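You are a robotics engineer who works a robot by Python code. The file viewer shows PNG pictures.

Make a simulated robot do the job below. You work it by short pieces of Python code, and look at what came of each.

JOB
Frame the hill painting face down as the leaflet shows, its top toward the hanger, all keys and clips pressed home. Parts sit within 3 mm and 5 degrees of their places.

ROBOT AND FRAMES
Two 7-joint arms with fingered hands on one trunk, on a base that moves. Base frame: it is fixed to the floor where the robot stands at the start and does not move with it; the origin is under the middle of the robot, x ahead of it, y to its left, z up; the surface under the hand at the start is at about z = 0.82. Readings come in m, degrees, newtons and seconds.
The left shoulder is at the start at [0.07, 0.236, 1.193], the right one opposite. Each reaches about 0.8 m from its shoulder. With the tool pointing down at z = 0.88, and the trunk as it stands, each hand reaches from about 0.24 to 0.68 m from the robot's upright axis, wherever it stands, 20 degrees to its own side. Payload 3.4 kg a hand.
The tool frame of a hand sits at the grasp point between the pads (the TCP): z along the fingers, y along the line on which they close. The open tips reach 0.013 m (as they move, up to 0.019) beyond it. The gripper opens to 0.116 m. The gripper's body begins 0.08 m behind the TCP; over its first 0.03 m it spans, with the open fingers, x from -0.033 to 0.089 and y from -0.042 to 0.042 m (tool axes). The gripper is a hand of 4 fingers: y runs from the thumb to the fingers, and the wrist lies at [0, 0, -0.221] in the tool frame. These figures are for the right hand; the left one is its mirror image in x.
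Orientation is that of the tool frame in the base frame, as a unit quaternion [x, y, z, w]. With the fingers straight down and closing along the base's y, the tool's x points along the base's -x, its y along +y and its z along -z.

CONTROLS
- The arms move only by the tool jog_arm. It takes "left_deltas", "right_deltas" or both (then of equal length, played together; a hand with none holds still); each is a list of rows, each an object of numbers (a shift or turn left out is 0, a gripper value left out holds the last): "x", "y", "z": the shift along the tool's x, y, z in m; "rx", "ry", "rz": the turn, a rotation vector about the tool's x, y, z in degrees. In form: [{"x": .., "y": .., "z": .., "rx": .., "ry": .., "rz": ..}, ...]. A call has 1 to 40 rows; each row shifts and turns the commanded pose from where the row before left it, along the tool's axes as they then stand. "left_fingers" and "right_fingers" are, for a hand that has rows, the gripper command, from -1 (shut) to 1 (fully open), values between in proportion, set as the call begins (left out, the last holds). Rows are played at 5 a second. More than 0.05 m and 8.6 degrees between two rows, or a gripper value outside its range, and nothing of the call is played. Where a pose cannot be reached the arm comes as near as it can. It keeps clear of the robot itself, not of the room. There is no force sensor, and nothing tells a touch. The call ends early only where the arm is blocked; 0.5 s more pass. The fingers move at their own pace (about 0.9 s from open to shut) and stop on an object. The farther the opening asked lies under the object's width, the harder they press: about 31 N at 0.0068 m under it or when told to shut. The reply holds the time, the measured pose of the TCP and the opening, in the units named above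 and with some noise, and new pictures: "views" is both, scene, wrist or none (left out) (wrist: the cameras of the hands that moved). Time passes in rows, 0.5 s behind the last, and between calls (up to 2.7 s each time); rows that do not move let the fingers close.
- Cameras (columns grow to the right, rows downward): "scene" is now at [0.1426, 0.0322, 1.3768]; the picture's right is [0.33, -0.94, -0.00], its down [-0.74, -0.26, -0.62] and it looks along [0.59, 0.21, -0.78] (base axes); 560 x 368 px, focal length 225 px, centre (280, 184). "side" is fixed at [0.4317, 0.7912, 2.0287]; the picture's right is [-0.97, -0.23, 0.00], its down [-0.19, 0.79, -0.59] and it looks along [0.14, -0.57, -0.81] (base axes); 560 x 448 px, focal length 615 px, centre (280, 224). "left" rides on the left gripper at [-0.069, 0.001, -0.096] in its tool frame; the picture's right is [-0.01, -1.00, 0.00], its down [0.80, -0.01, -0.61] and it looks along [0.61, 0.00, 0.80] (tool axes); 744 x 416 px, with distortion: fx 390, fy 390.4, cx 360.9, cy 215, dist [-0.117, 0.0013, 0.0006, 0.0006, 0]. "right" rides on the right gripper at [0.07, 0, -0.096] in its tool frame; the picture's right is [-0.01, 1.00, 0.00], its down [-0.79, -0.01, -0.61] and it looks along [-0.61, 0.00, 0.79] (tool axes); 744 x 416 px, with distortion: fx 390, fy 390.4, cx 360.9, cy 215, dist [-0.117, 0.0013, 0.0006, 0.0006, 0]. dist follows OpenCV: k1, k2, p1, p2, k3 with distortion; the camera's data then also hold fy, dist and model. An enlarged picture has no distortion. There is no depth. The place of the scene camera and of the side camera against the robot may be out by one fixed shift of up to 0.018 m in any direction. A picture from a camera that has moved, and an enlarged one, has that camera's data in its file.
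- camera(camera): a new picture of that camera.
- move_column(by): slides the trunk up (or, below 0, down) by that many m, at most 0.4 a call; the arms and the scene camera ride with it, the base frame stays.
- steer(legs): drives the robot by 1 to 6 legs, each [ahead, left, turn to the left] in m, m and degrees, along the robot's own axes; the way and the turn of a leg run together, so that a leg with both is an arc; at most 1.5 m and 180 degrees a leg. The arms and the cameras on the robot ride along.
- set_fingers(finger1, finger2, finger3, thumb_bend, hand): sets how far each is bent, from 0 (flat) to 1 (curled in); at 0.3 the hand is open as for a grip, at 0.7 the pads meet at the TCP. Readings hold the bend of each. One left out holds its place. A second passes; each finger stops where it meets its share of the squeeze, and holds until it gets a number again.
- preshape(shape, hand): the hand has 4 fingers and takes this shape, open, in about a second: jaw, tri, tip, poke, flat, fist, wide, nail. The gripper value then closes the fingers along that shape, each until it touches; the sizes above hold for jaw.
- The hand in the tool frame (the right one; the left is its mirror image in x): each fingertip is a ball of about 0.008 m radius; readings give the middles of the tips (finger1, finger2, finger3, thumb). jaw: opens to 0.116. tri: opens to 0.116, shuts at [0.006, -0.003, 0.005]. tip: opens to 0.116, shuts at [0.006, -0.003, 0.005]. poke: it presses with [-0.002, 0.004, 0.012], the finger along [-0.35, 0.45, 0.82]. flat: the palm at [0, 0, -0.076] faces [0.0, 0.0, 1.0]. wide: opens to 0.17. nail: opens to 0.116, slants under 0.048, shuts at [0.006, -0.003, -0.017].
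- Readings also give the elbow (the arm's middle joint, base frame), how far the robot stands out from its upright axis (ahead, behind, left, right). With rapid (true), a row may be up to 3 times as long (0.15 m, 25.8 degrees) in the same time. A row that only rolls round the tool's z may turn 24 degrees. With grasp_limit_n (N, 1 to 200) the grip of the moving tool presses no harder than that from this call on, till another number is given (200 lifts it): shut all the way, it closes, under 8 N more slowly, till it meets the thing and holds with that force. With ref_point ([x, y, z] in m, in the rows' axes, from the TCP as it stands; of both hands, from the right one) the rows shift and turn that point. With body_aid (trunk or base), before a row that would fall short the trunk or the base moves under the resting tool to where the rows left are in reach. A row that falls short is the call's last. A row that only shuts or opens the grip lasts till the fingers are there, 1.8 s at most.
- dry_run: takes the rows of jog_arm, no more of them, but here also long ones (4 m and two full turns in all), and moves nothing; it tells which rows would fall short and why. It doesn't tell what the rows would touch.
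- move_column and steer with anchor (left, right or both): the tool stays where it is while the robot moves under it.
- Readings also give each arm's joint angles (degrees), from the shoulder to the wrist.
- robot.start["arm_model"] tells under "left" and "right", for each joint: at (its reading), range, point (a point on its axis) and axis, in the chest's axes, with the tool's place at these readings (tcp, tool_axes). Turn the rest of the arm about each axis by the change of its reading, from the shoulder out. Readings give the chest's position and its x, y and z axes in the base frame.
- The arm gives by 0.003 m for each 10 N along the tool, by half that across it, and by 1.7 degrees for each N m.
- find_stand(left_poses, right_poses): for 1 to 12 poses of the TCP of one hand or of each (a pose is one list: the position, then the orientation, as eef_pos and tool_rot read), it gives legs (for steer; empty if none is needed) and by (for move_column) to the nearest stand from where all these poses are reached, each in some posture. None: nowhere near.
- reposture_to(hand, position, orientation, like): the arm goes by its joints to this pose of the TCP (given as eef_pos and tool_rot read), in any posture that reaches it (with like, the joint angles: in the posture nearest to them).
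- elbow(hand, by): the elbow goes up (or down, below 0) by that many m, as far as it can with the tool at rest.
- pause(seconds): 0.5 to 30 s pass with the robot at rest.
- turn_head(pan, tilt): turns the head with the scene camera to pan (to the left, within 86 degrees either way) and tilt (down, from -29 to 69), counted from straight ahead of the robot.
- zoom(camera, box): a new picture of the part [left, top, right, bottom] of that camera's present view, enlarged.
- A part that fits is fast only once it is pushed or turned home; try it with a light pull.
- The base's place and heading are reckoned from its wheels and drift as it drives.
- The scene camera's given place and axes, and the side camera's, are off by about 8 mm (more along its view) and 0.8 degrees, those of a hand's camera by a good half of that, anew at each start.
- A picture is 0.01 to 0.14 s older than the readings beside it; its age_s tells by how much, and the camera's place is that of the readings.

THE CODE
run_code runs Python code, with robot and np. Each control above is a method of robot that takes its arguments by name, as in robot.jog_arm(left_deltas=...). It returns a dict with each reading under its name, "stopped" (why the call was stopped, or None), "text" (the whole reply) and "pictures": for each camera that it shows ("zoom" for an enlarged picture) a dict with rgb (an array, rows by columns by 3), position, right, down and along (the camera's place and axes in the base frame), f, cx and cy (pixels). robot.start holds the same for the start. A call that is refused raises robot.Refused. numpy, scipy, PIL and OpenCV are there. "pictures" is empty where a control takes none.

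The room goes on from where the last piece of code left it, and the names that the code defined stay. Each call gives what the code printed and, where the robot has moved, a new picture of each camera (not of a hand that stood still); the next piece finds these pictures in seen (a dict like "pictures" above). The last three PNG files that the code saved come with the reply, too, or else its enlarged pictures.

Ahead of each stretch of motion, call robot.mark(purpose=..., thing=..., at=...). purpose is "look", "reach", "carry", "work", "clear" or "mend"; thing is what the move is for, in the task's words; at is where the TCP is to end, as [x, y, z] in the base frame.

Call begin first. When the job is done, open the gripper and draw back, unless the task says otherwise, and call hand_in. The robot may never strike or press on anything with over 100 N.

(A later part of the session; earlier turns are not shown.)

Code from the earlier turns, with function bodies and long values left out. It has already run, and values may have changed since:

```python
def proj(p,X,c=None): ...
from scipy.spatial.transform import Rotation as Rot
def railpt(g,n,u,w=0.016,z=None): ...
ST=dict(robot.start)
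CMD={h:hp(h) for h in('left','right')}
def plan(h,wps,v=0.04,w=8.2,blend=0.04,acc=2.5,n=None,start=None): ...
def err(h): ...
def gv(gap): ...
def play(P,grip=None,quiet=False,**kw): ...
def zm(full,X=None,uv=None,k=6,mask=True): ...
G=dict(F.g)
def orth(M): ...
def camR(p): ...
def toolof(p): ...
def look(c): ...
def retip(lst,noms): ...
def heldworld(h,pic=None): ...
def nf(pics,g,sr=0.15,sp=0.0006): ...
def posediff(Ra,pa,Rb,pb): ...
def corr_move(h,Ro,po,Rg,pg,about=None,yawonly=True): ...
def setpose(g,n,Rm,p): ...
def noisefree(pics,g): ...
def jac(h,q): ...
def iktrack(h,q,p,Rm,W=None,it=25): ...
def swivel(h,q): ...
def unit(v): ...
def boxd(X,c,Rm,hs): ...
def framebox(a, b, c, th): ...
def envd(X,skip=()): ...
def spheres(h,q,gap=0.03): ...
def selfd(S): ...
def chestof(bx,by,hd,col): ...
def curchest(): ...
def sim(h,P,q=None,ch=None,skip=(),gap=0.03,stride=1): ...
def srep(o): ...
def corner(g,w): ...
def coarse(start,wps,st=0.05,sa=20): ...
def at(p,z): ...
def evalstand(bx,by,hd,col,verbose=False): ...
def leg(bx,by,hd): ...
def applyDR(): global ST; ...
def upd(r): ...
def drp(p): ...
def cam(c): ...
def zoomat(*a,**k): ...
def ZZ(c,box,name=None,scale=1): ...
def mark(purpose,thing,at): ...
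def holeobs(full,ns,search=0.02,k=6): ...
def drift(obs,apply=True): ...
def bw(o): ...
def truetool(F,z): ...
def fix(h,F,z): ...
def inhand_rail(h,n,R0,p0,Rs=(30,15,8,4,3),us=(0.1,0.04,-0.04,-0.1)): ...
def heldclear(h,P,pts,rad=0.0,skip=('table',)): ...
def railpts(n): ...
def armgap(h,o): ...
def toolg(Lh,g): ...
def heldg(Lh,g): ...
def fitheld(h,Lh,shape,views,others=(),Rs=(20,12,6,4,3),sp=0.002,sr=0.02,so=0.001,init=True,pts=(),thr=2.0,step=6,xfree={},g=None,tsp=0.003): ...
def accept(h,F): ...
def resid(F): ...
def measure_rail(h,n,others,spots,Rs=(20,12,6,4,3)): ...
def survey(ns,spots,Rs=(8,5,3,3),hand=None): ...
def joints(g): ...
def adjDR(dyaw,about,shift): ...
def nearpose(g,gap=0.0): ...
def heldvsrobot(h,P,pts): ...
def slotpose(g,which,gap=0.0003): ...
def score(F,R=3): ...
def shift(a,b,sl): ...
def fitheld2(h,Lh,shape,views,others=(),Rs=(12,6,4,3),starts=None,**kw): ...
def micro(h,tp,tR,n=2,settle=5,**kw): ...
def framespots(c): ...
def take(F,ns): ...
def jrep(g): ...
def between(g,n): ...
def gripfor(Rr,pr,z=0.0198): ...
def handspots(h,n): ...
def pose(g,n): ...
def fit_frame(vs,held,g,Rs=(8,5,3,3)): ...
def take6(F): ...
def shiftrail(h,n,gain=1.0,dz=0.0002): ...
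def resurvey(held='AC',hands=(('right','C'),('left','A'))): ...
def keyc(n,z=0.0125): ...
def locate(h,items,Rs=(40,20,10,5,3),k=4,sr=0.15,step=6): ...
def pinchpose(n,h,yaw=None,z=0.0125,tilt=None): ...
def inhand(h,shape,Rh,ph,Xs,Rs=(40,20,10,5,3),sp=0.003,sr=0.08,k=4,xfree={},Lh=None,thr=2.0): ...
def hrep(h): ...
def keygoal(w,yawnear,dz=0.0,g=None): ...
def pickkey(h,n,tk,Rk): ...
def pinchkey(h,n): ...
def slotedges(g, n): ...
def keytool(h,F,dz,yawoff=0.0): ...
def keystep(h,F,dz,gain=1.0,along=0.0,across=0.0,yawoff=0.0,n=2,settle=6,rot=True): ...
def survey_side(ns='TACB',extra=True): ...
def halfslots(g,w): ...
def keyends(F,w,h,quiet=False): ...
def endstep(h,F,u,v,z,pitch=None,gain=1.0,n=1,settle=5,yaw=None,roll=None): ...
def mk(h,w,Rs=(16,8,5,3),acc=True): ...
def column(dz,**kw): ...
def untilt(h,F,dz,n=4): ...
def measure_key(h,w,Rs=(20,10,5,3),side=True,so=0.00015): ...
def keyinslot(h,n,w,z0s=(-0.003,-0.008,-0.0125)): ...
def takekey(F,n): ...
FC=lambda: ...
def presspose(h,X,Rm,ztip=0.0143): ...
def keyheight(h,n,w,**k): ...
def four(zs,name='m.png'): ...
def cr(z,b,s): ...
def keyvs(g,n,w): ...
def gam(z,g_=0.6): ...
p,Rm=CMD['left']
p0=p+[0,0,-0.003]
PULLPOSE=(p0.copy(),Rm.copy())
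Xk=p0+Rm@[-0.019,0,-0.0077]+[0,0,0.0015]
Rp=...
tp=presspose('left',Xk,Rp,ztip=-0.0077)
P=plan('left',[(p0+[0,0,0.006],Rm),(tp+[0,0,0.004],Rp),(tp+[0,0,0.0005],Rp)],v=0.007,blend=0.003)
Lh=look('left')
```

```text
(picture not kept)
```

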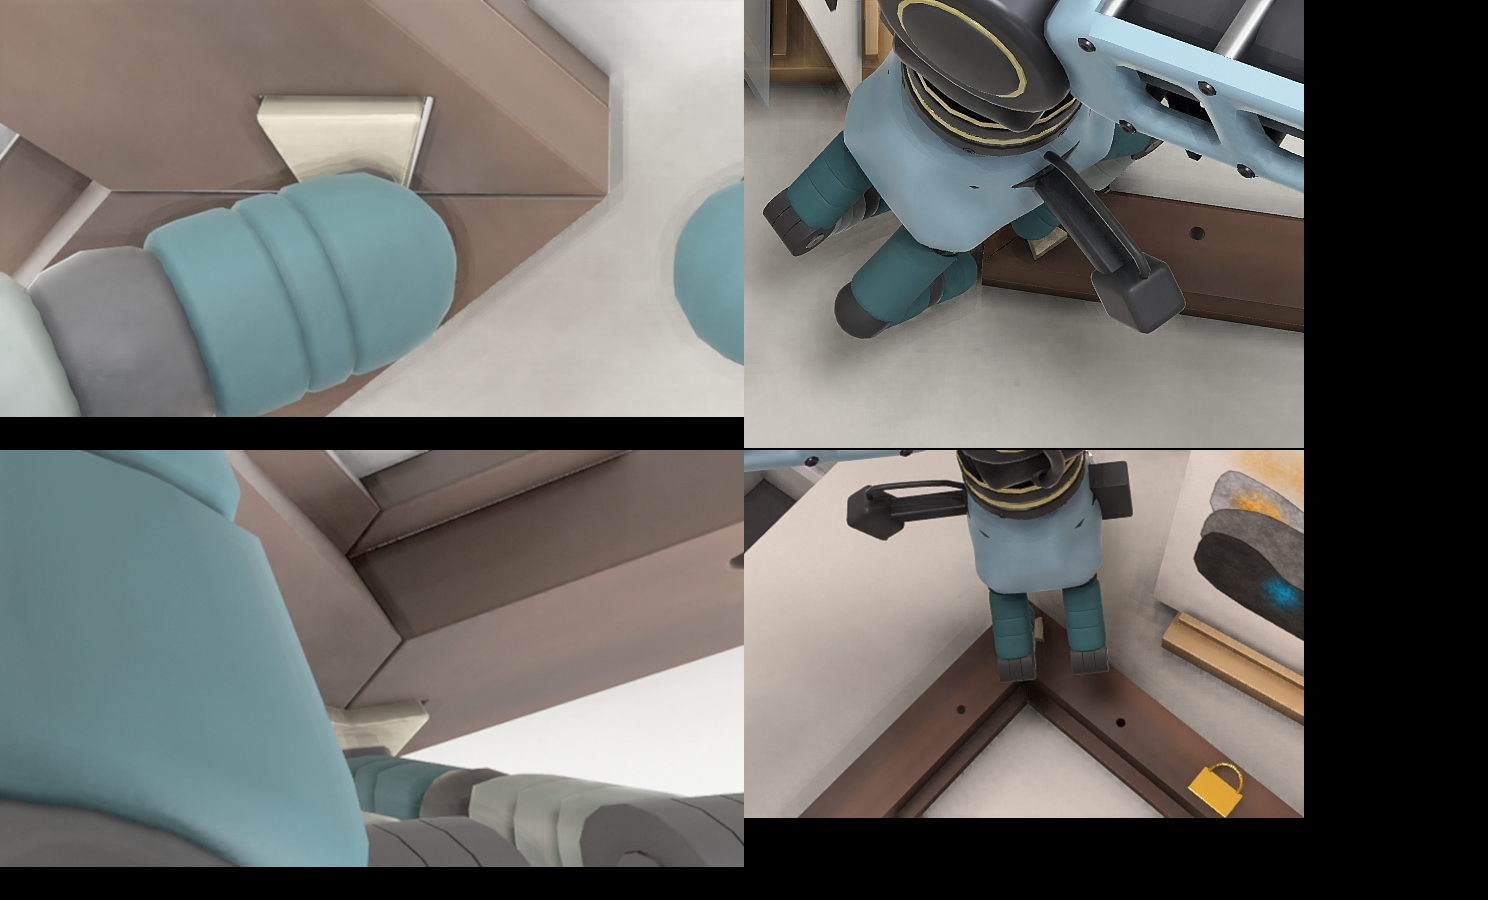

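```python
zb=zm(look('right'),corner(G,'FL')+[-0.01,-0.02,0],k=6)
p,Rm=CMD['left']
micro('left',p+[0,0,-0.013],Rm,3,4); print(err('left'),ST['left_fingertips'])
za=zm(look('right'),corner(G,'FL')+[-0.01,-0.02,0],k=6)
b=(300,170,486,320)
def cg(z,b,s,g_=0.6): return gam({'rgb':cr(z,b,s)},g_)
four([cg(zb,b,3),cg(za,b,3),gam(zm(look('left'),corner(G,'FL'),k=3)),zm(look('scene'),corner(G,'FL'))])
```

```text
step [  0.   0. -13.] 0.0
(array([-0.1667, -3.7191,  9.6718]), array([ 0.4376,  0.4569, -0.3409])) [[-0.0194, 0.0138, -0.0195], [0.0191, 0.017, -0.0174], [0.0196, -0.0169, -0.0168], [-0.0192, -0.0175, -0.0171]]
at 165 s; pictures: scene, left, side, t.png, m.png
```

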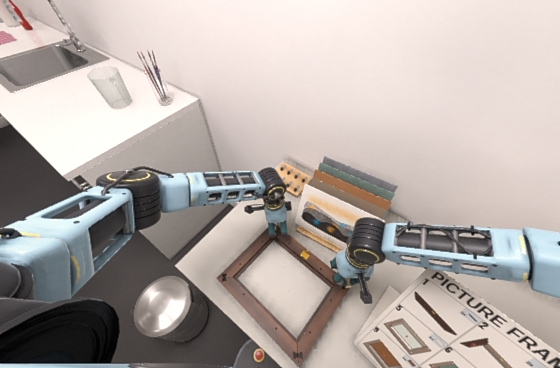

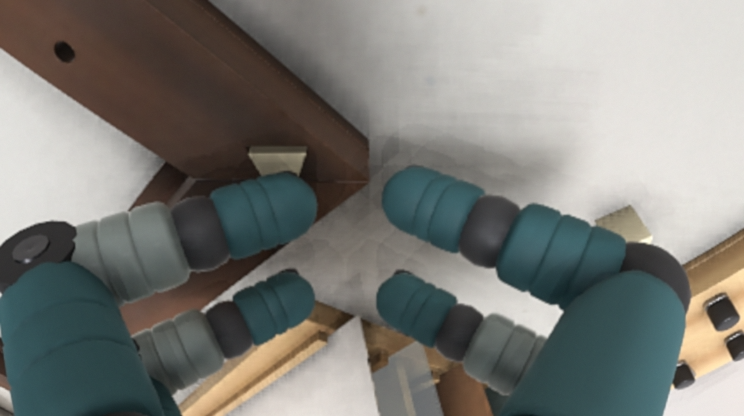

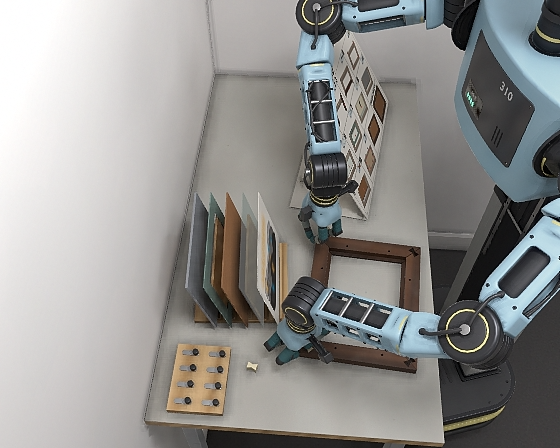

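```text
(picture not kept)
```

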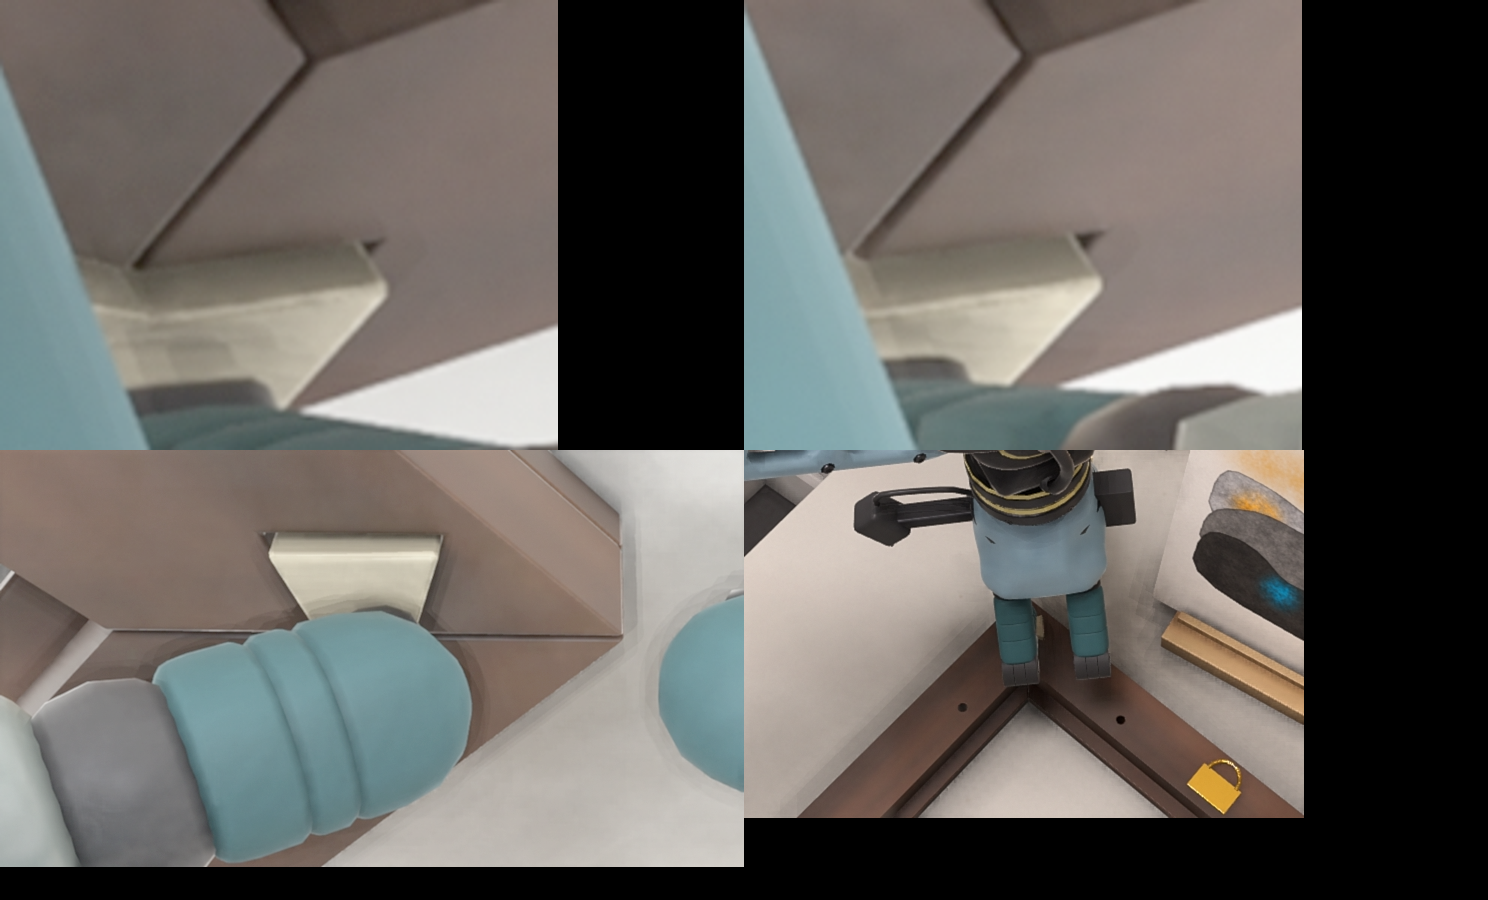

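```python
p,Rm=CMD['left']; p0,R0=PULLPOSE
mark('work','key',p0)
P=plan('left',[(p+[0,0,0.019],Rm),(p0+[0,0,0.007],R0)],v=0.009,blend=0.003); play({'left':P+[P[-1]]*3})
FS=survey_side()
Lh=look('left'); z=zm(Lh,corner(G,'FL'),k=3)
F=locate('left',[(corner(G,'FL'),['A','T']),(railpt(G,'A',-0.048),['A'])],k=2); print(resid(F)); fix('left',F,F.vs[0][0])
print(CMD['left'][1].T@(corner(G,'FL')-CMD['left'][0]))
four([gam(z),zm(look('side'),corner(G,'FL'))])
```

```text
left t 166.6 p [0.5259 0.2257 0.8402] err mm [-0.3 -2.6  2. ] deg [-0.16 -0.43 -0.63] gap 0.0176 q [54.4, 29.8, -88.0, 77.1, -117.9, 67.9, 74.7] elb [0.259 0.319 1.187] chest [ 0.1756 -0.1117  1.3319]
{'FL': (0.46, 0.16), 'FR': (-0.04, -1.06), 'NL': (0.63, 0.4), 'NR': (1.54, -1.04)}
moved [-1.55, -1.62, 0.71, -2.43, -0.77, -0.56, -0.05, -0.33, -0.18, -0.68, -0.37, 0.28]
[('le', 'A', 108, 0.43), ('le', 'T', 80, 0.37), ('le', 'A', 96, 0.12)]
true-cmd [-0.17 -1.41  1.12] [-0.24 -0.33 -0.41] true-reading [ 0.12  1.22 -0.88] [-0.09  0.11  0.22]
[-0.0188  0.0025 -0.001 ]
at 167 s; pictures: scene, left, side, t.png, m.png
```

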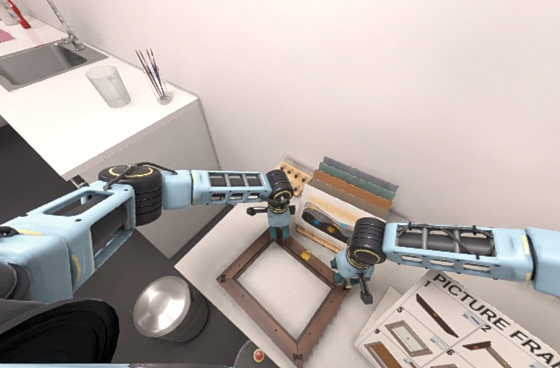

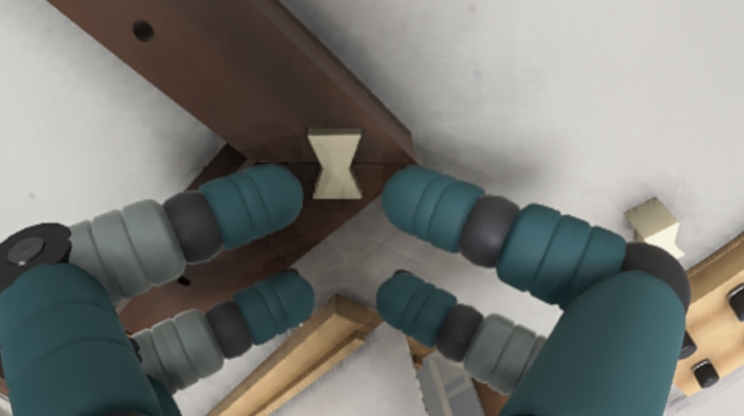

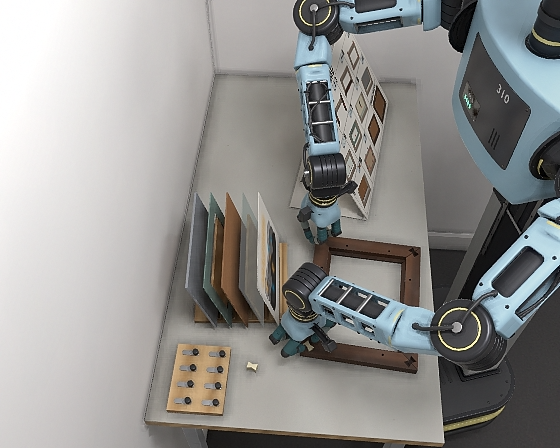

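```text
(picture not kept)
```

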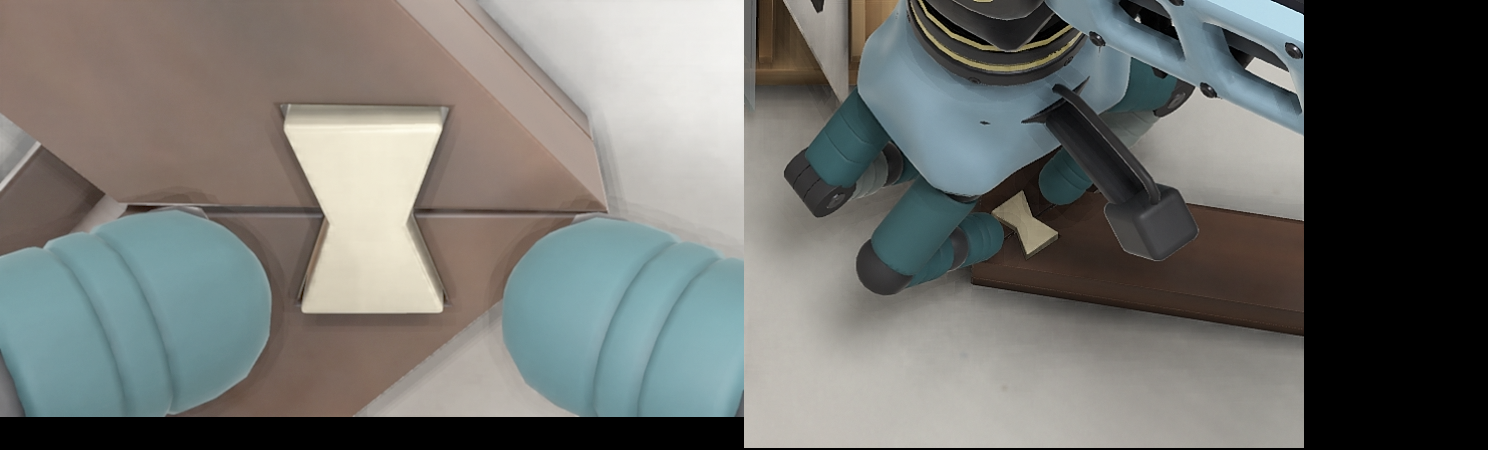

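```python
p,Rm=CMD['left']; tp=at(corner(G,'FL'),0.8312)-Rm@[-0.019,0.0008,0]
micro('left',tp,Rm,2,1)
play({'left':[CMD['left']]},{'left':-1.},grasp_limit_n=8,quiet=True); print(ST['left_fingertips'],err('left'))
micro('left',tp+[0,0,0.0045],Rm,1,3); print(err('left'),ST['left_fingertips'])
Lh=look('left')
four([gam(zm(Lh,uv=(250,160),k=6)),gam(zm(Lh,uv=(390,160),k=5)),gam(zm(look('right'),corner(G,'FL')+[-0.01,-0.02,0],k=6)),cr(zm(look('side'),corner(G,'FL')),(210,180,355,292),4)])
```

```text
step [-1.01 -1.42 -7.99] 0.0
[[-0.0187, 0.0087, -0.017], [0.0185, 0.0087, -0.0165], [0.0191, -0.0081, -0.0169], [-0.0192, -0.0083, -0.0162]] (array([ 0.8947, -0.7041,  0.9656]), array([ 0.0855, -0.1059, -0.2156]))
step [0.  0.  4.5] 0.0
(array([ 0.1959, -0.9083, -0.5344]), array([ 0.0855, -0.1059, -0.2156])) [[-0.0187, 0.0087, -0.017], [0.0189, 0.0064, -0.018], [0.019, -0.0064, -0.0195], [-0.0192, -0.0083, -0.0162]]
at 169 s; pictures: scene, left, side, t.png, m.png
```

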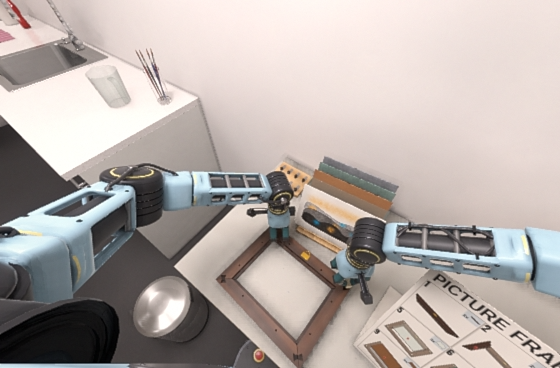

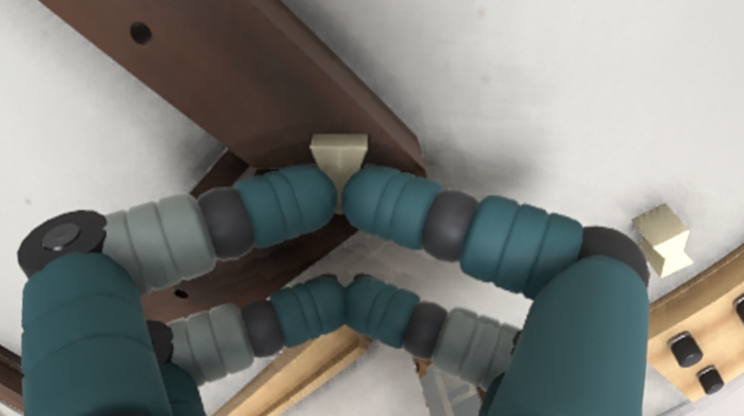

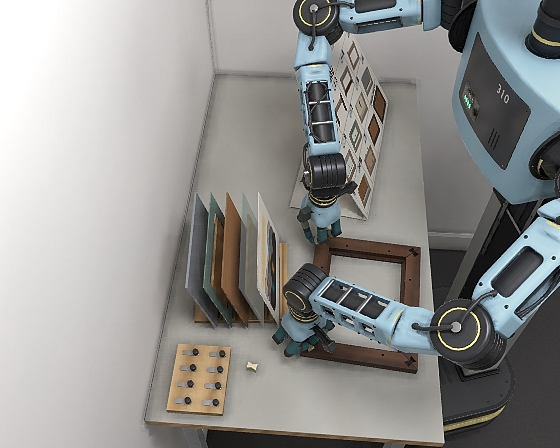

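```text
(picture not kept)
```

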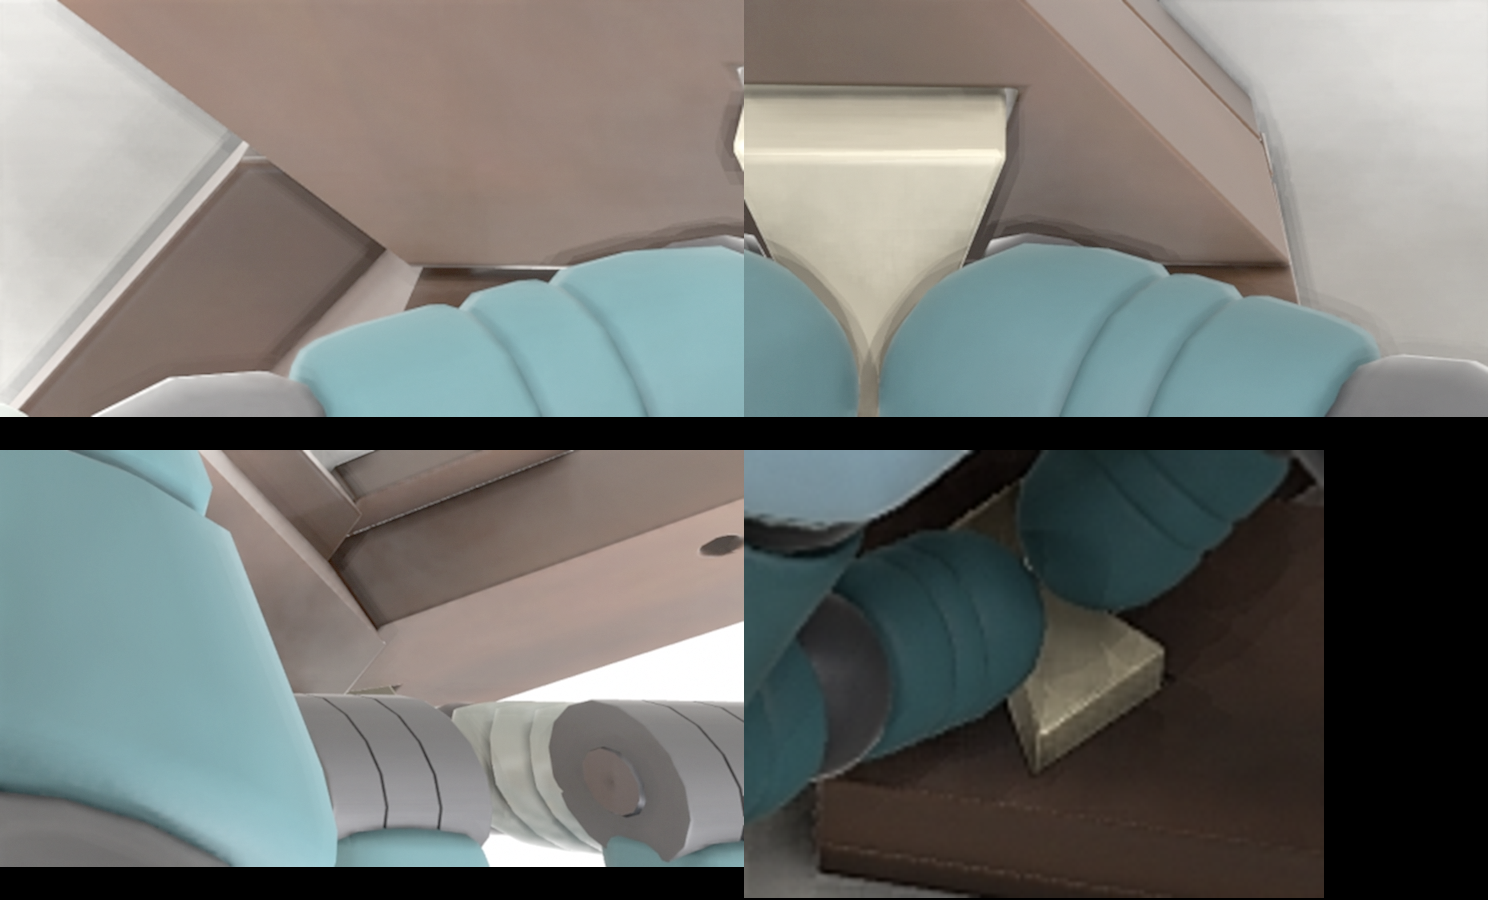

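```python
p,Rm=CMD['left']
micro('left',p+[0,0,-0.0042],Rm,1,3); print(err('left'))
FS=survey_side()
F=mk('right','FR')
four([gam(F.vs[0][0]),F.vs[1][0],F.vs[2][0],F.vs[3][0]])
```

```text
step [ 0.   0.  -4.2] 0.0
(array([ 0.9941, -0.6035, -1.7344]), array([-0.0221, -0.0666, -0.216 ]))
{'FL': (0.03, 0.26), 'FR': (0.24, -0.06), 'NL': (0.74, 0.43), 'NR': (1.55, -1.05)}
moved [-0.41, 0.67, -0.06, -0.02, 0.21, 0.07, 0.02, -0.1, -0.05, -0.01, -0.02, 0.01]
key-slot along,across,height [-0.8  -1.14 26.95] rot [-1.4  0.  -1. ] gap,slip 0.45 0.05 res [('ri', 'H', 89, 0.08), ('ri', 'H', 47, 0.39), ('si', 'H', 6, 0.38), ('sc', 'H', 19, 0.53)]
   {'near': ('C', -0.27, 0.93, 26.96), 'far': ('T', 1.33, 1.33, 26.95)} pitch,yaw,roll [-0.  -1.   1.4]
true-cmd [-0.89 -2.63 -0.72] [-0.32 -0.35 -0.09] true-reading [-0.62  0.71  1.54] [-0.19 -0.15 -0.08]
at 170 s; pictures: scene, left, side, t.png, m.png
```

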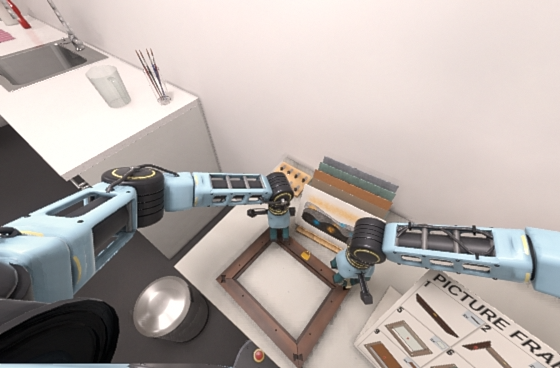

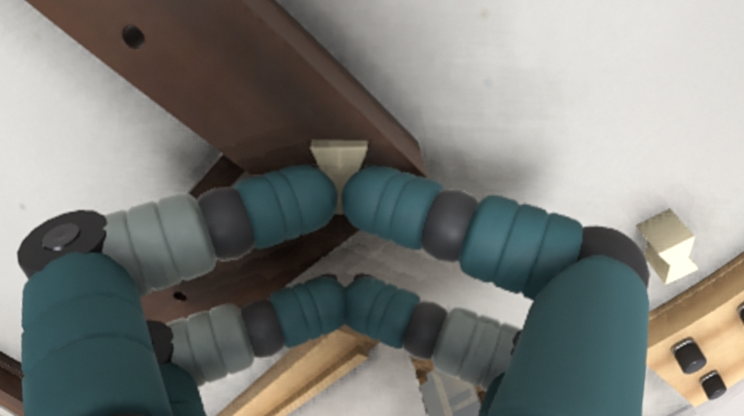

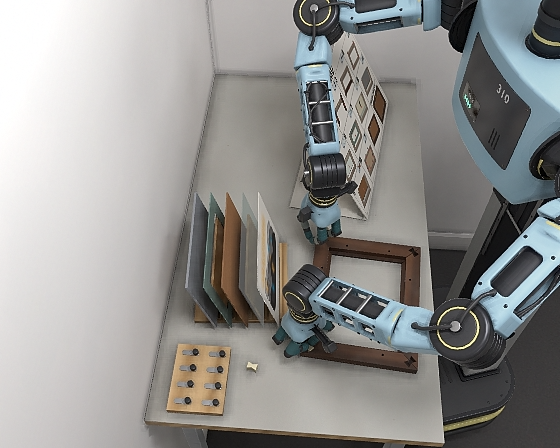

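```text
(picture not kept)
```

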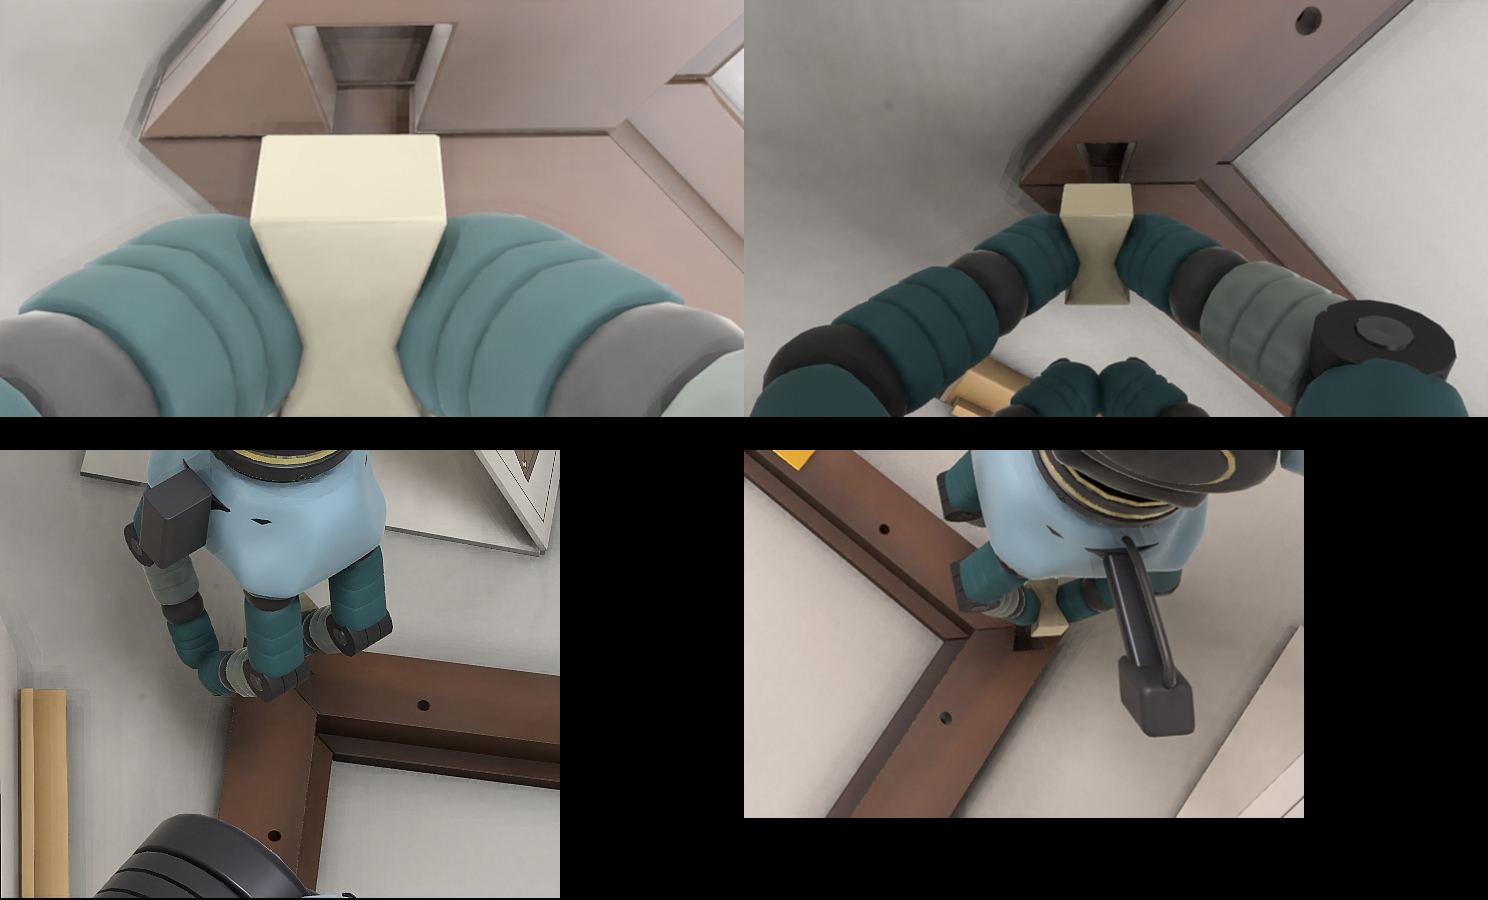

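```python
mark('carry','key',corner(G,'FR')+[0.013,0.014,0.017])
endstep('right',F,0.7,0,1.2,pitch=9,n=4,settle=5,yaw=0,roll=0)
F=mk('right','FR')
four([gam(F.vs[0][0]),F.vs[3][0]])
```

```text
step [ -2.09  -1.02 -21.53] 9.18
key-slot along,across,height [-0.24 -0.24  2.19] rot [ 0.7 -8.8 -0.1] gap,slip 0.11 -0.03 res [('ri', 'H', 137, 0.31), ('ri', 'H', 46, 0.39), ('si', 'H', 6, 1.95), ('sc', 'H', 2, 2.36)]
   {'near': ('C', 0.24, 0.22, 0.67), 'far': ('T', 0.71, 0.25, 3.71)} pitch,yaw,roll [ 8.8 -0.2 -0.7]
true-cmd [ 0.05 -0.53 -0.5 ] [-0.05  0.31  0.07] true-reading [ 0.42  1.88 -0.29] [-0.04  0.09  0.14]
at 172 s; pictures: scene, right, side, t.png, m.png
```

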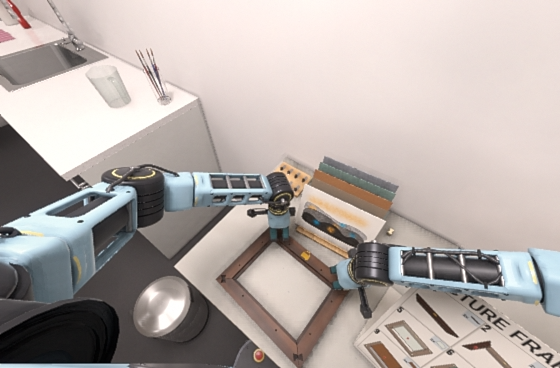

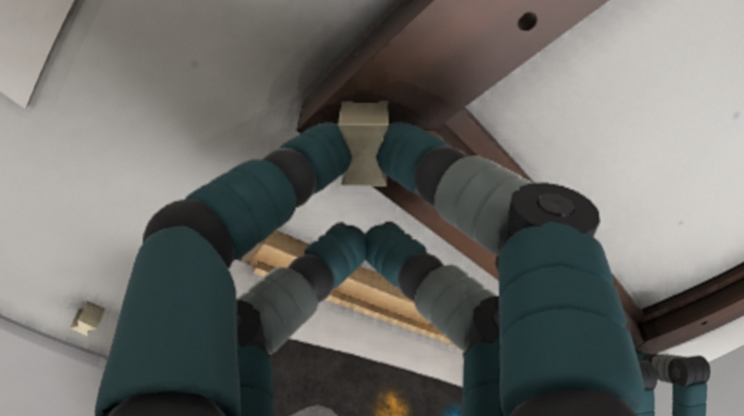

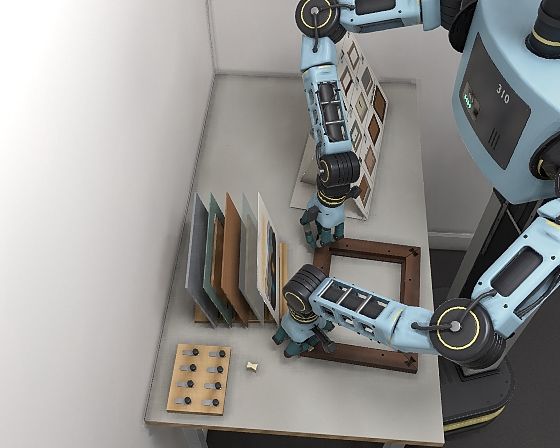

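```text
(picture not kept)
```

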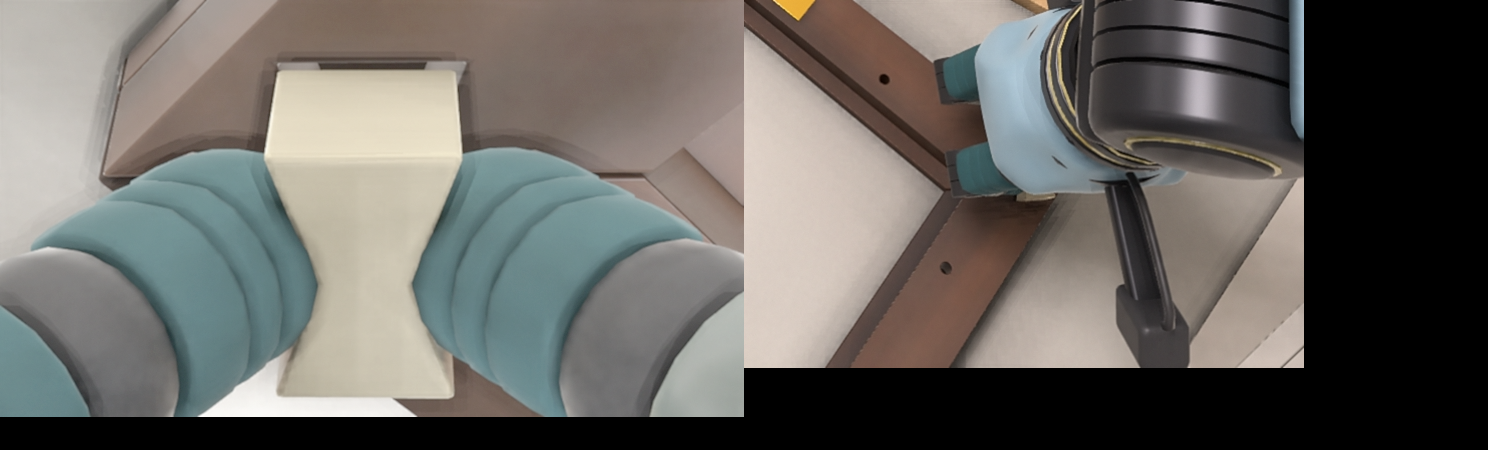

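```python
endstep('right',F,0.55,0,-1.4,pitch=7,n=1,settle=5)
F=mk('right','FR')
four([gam(F.vs[0][0]),gam(zm(look('left'),corner(G,'FR'),k=6)) if 0<proj(look('left'),corner(G,'FR'))[0][0]<744 else F.vs[3][0]])
```

```text
step [ 0.45  0.88 -2.85] 1.75
key-slot along,across,height [ 0.1   0.7  -0.06] rot [ 0.9 -5.9 -0.2] gap,slip 0.26 -0.09 res [('ri', 'H', 119, 0.36), ('ri', 'H', 39, 0.28), ('si', 'H', 4, 0.97), ('sc', 'H', 11, 1.02)]
   {'near': ('C', 0.58, -0.72, -1.09), 'far': ('T', 0.39, -0.71, 0.97)} pitch,yaw,roll [ 5.9 -0.3 -0.9]
true-cmd [-0.53  0.55  0.03] [ 0.19 -0.08 -0.09] true-reading [0.57 0.42 0.59] [-0.19  0.1  -0.05]
at 174 s; pictures: scene, right, side, t.png, m.png
```

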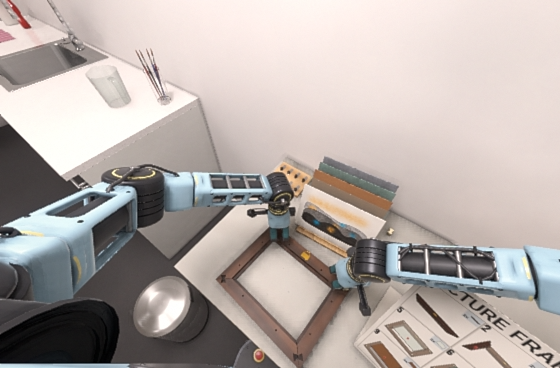

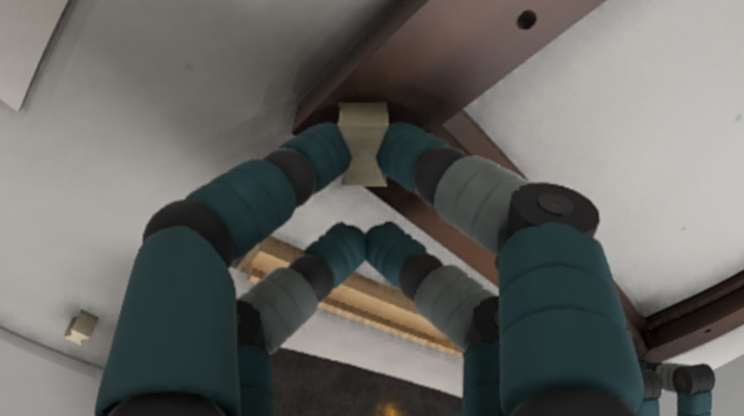

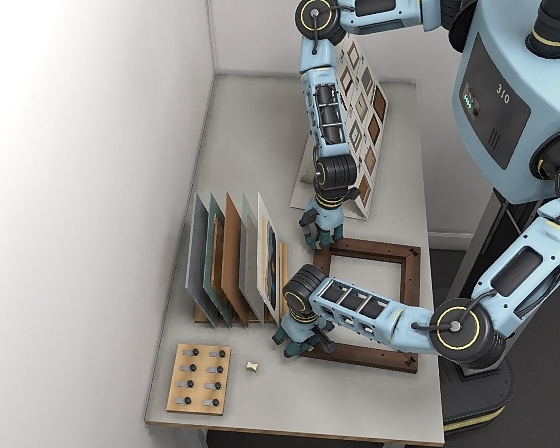

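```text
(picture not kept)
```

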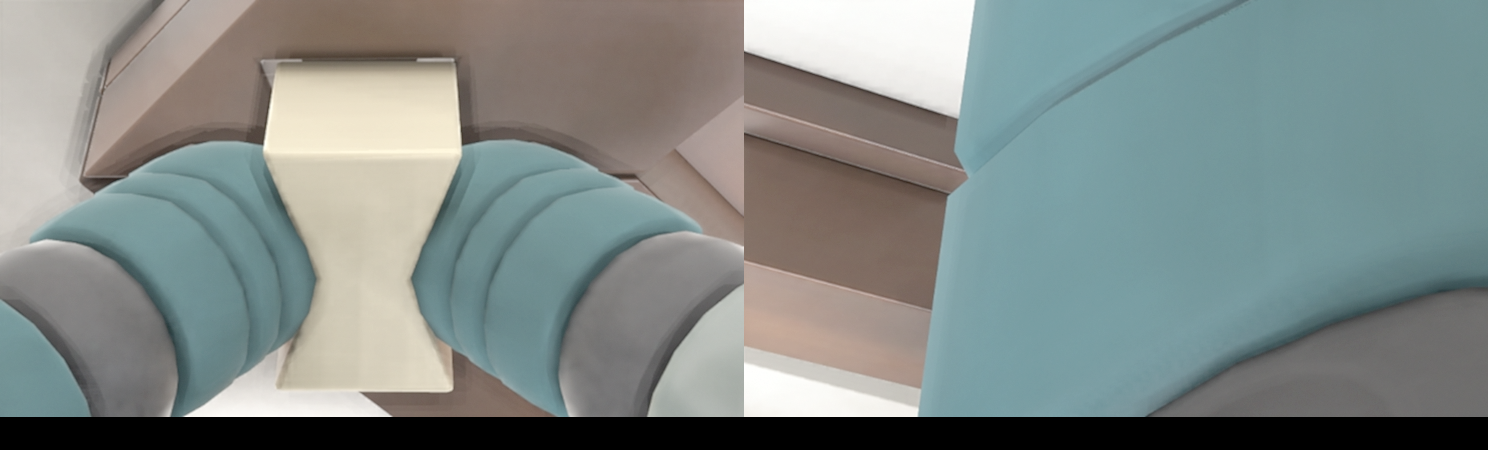

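```python
endstep('right',F,0.5,0,-1.0,gain=0.9,n=1,settle=5)
F=mk('right','FR')
four([gam(F.vs[0][0]),F.vs[3][0]])
```

```text
step [ 0.45 -0.47  0.09] 0.0
key-slot along,across,height [ 0.34 -0.26 -0.6 ] rot [ 1.4 -6.7 -0.4] gap,slip 0.33 -0.1 res [('ri', 'H', 111, 0.48), ('ri', 'H', 35, 0.33), ('si', 'H', 3, 1.41), ('sc', 'H', 10, 1.35)]
   {'near': ('C', 0.88, 0.23, -1.76), 'far': ('T', 0.19, 0.29, 0.57)} pitch,yaw,roll [ 6.7 -0.5 -1.4]
true-cmd [ 0.53 -0.03 -0.64] [ 0.06 -0.11 -0.07] true-reading [ 1.04  0.32 -0.15] [-0.13 -0.01 -0.12]
at 175 s; pictures: scene, side, t.png, m.png
```

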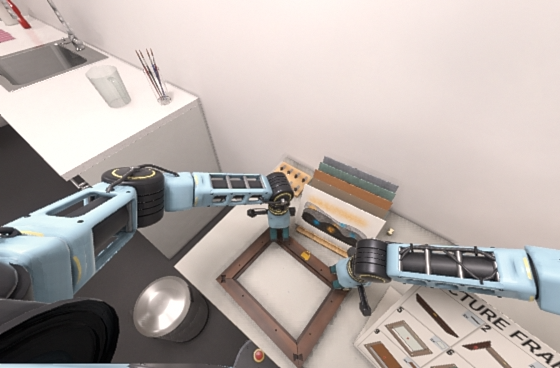

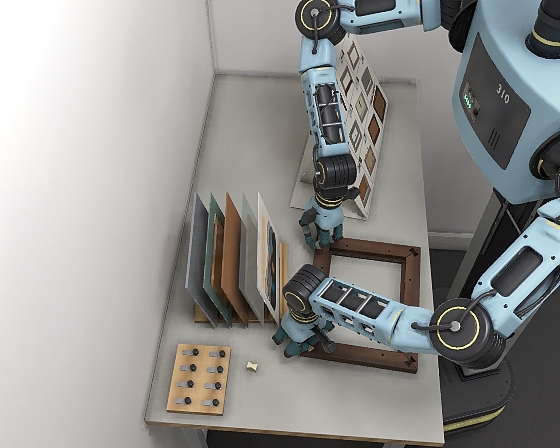

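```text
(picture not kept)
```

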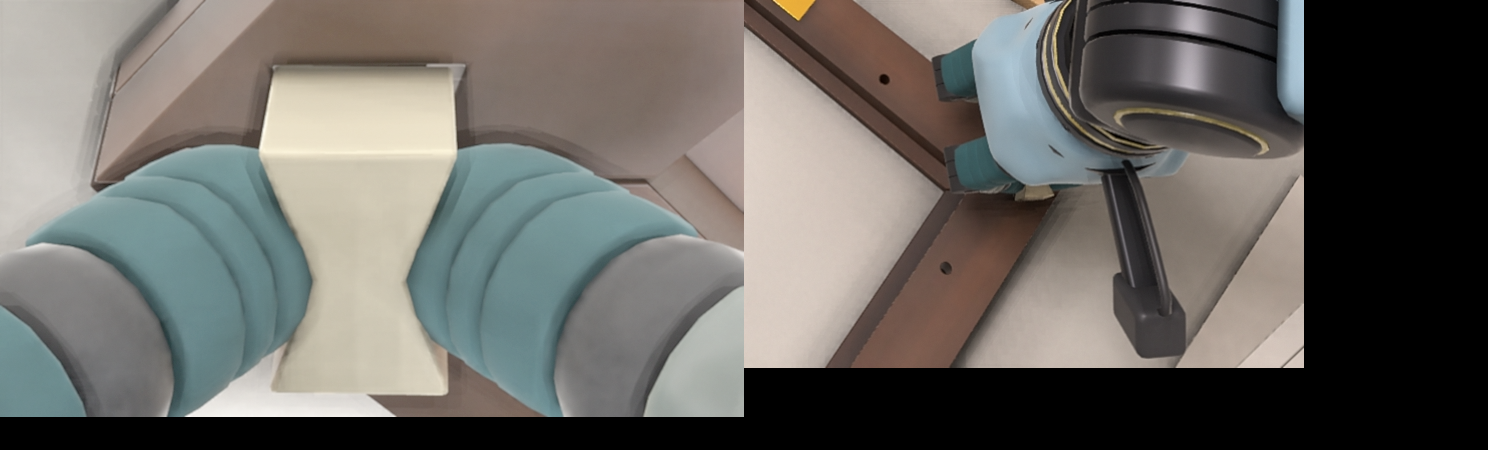

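```python
endstep('right',F,0.45,0,-2.6,pitch=0,gain=1.0,n=2,settle=5,roll=0,yaw=0)
F=mk('right','FR'); print(err('right'))
four([gam(F.vs[0][0]),F.vs[3][0]])
```

```text
step [ 0.45  1.99 -4.01] 6.84
key-slot along,across,height [ 0.24 -0.03 -2.16] rot [-0.4 -0.6  0.3] gap,slip 0.71 0.32 res [('ri', 'H', 119, 0.27), ('ri', 'H', 40, 0.24), ('sc', 'H', 12, 0.56)]
   {'near': ('C', 0.9, -0.07, -2.26), 'far': ('T', 0.41, 0.14, -2.05)} pitch,yaw,roll [0.6 0.3 0.4]
true-cmd [-0.23 -0.34  0.33] [-0.15  0.18 -0.06] true-reading [-0.23  0.46 -0.03] [-0.05  0.13 -0.06]
(array([ 0.2326, -0.4599,  0.0342]), array([ 0.0492, -0.1256,  0.0633]))
at 177 s; pictures: scene, right, side, t.png, m.png
```

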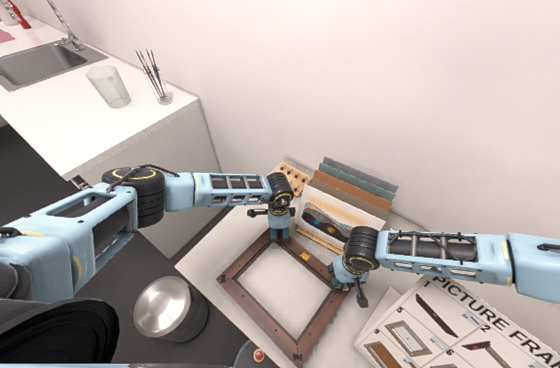

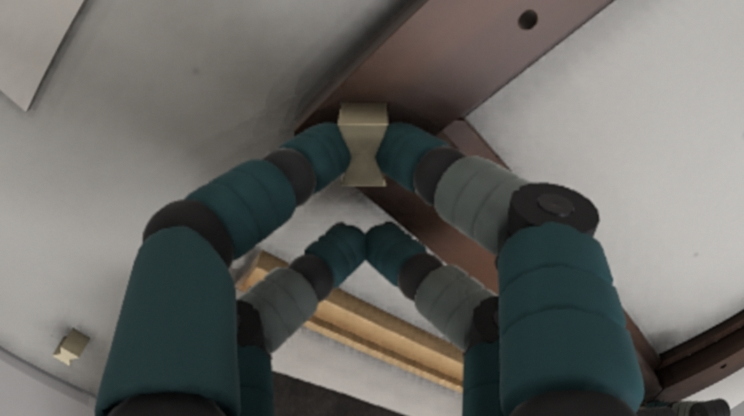

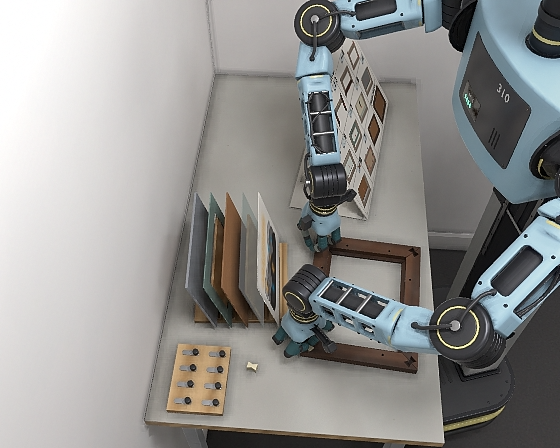

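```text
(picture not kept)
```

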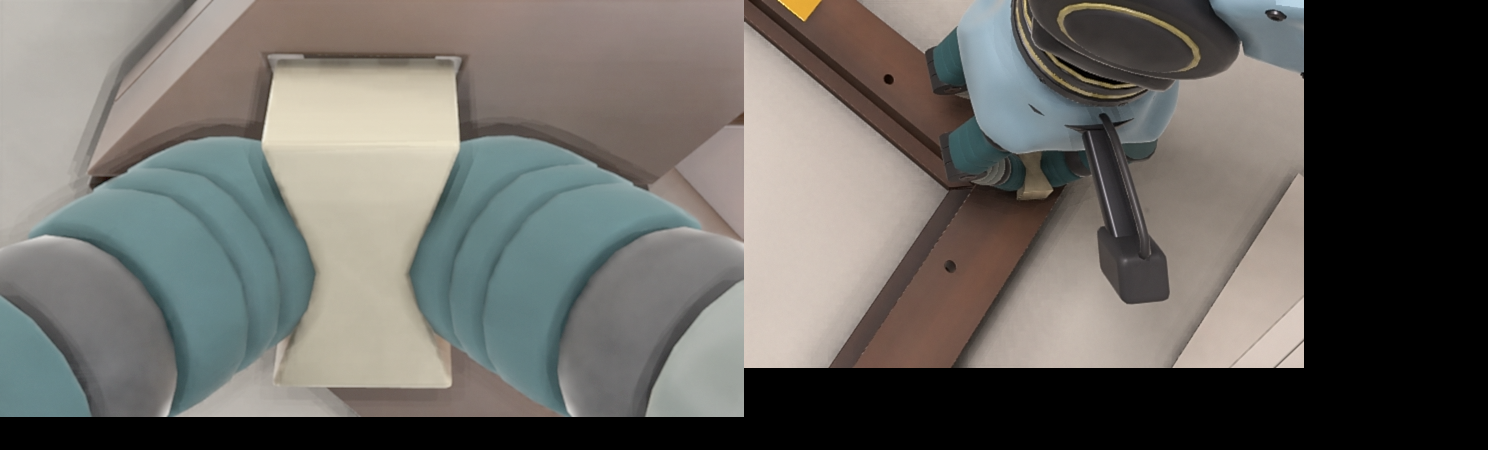

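```python
endstep('right',F,0.35,0,-1.9,gain=1.0,n=1,settle=3)
F=mk('right','FR')
p,Rm=CMD['right']
play({'right':[(p,Rm),(p+[0,0,0.002],Rm),(p+[0,0,0.005],Rm),(p+[0,0,0.005],Rm)]},{'right':gv(0.022)})
FS=survey_side()
F=keyheight('right','K4','FR'); keyvs(F.g,'K4','FR')
four([gam(F.vs[0][0]),F.vs[3][0],F.vs[2][0]])
```

```text
step [-0.3  -0.47  0.36] 0.0
key-slot along,across,height [-1.45 -0.49  1.21] rot [-0.4 -0.5  0.3] gap,slip 0.36 0.67 res [('ri', 'H', 137, 0.15), ('ri', 'H', 42, 0.37), ('si', 'H', 3, 0.89), ('sc', 'H', 16, 1.55)]
   {'near': ('C', -0.97, 0.21, 1.12), 'far': ('T', 1.94, 0.77, 1.31)} pitch,yaw,roll [0.5 0.3 0.4]
true-cmd [-0.31 -1.17  3.06] [-0.04 -0.06 -0.08] true-reading [-0.84 -0.98  2.88] [-0.09  0.07 -0.15]
right t 179.6 p [ 0.5441 -0.0171  0.8599] err mm [ 0.9 -0.1 -4.1] deg [ 0.03 -0.22  0.15] gap 0.0212 q [76.7, 23.0, -121.8, 98.9, 66.6, -58.4, -26.8] elb [ 0.604 -0.254  1.259] chest [ 0.1759 -0.1121  1.3318]
{'FL': (0.18, 0.19), 'FR': (0.68, 0.42), 'NL': (0.74, 0.36), 'NR': (1.28, -1.34)}
moved [-0.14, -0.22, -0.11, 0.05, -0.05, 0.02, -0.41, -0.49, -0.2, 0.01, -0.06, -0.0]
key top above rail mm 4.42 tilt [-0.1  0.5] gap,slip 0.1 0.0 [('ri', 'K4', 144, 0.6), ('ri', 'K4', 53, 0.28), ('sc', 'K4', 17, 1.52)]
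[('T', 'bot', np.float64(1.36), np.float64(-0.05), np.float64(-11.29)), ('T', 'top', np.float64(1.51), np.float64(-0.07), np.float64(4.51)), ('C', 'bot', np.float64(-0.65), np.float64(-0.16), np.float64(-11.48)), ('C', 'top', np.float64(-0.8), np.float64(-0.15), np.float64(4.32))]
at 180 s; pictures: scene, right, side, t.png, m.png
```

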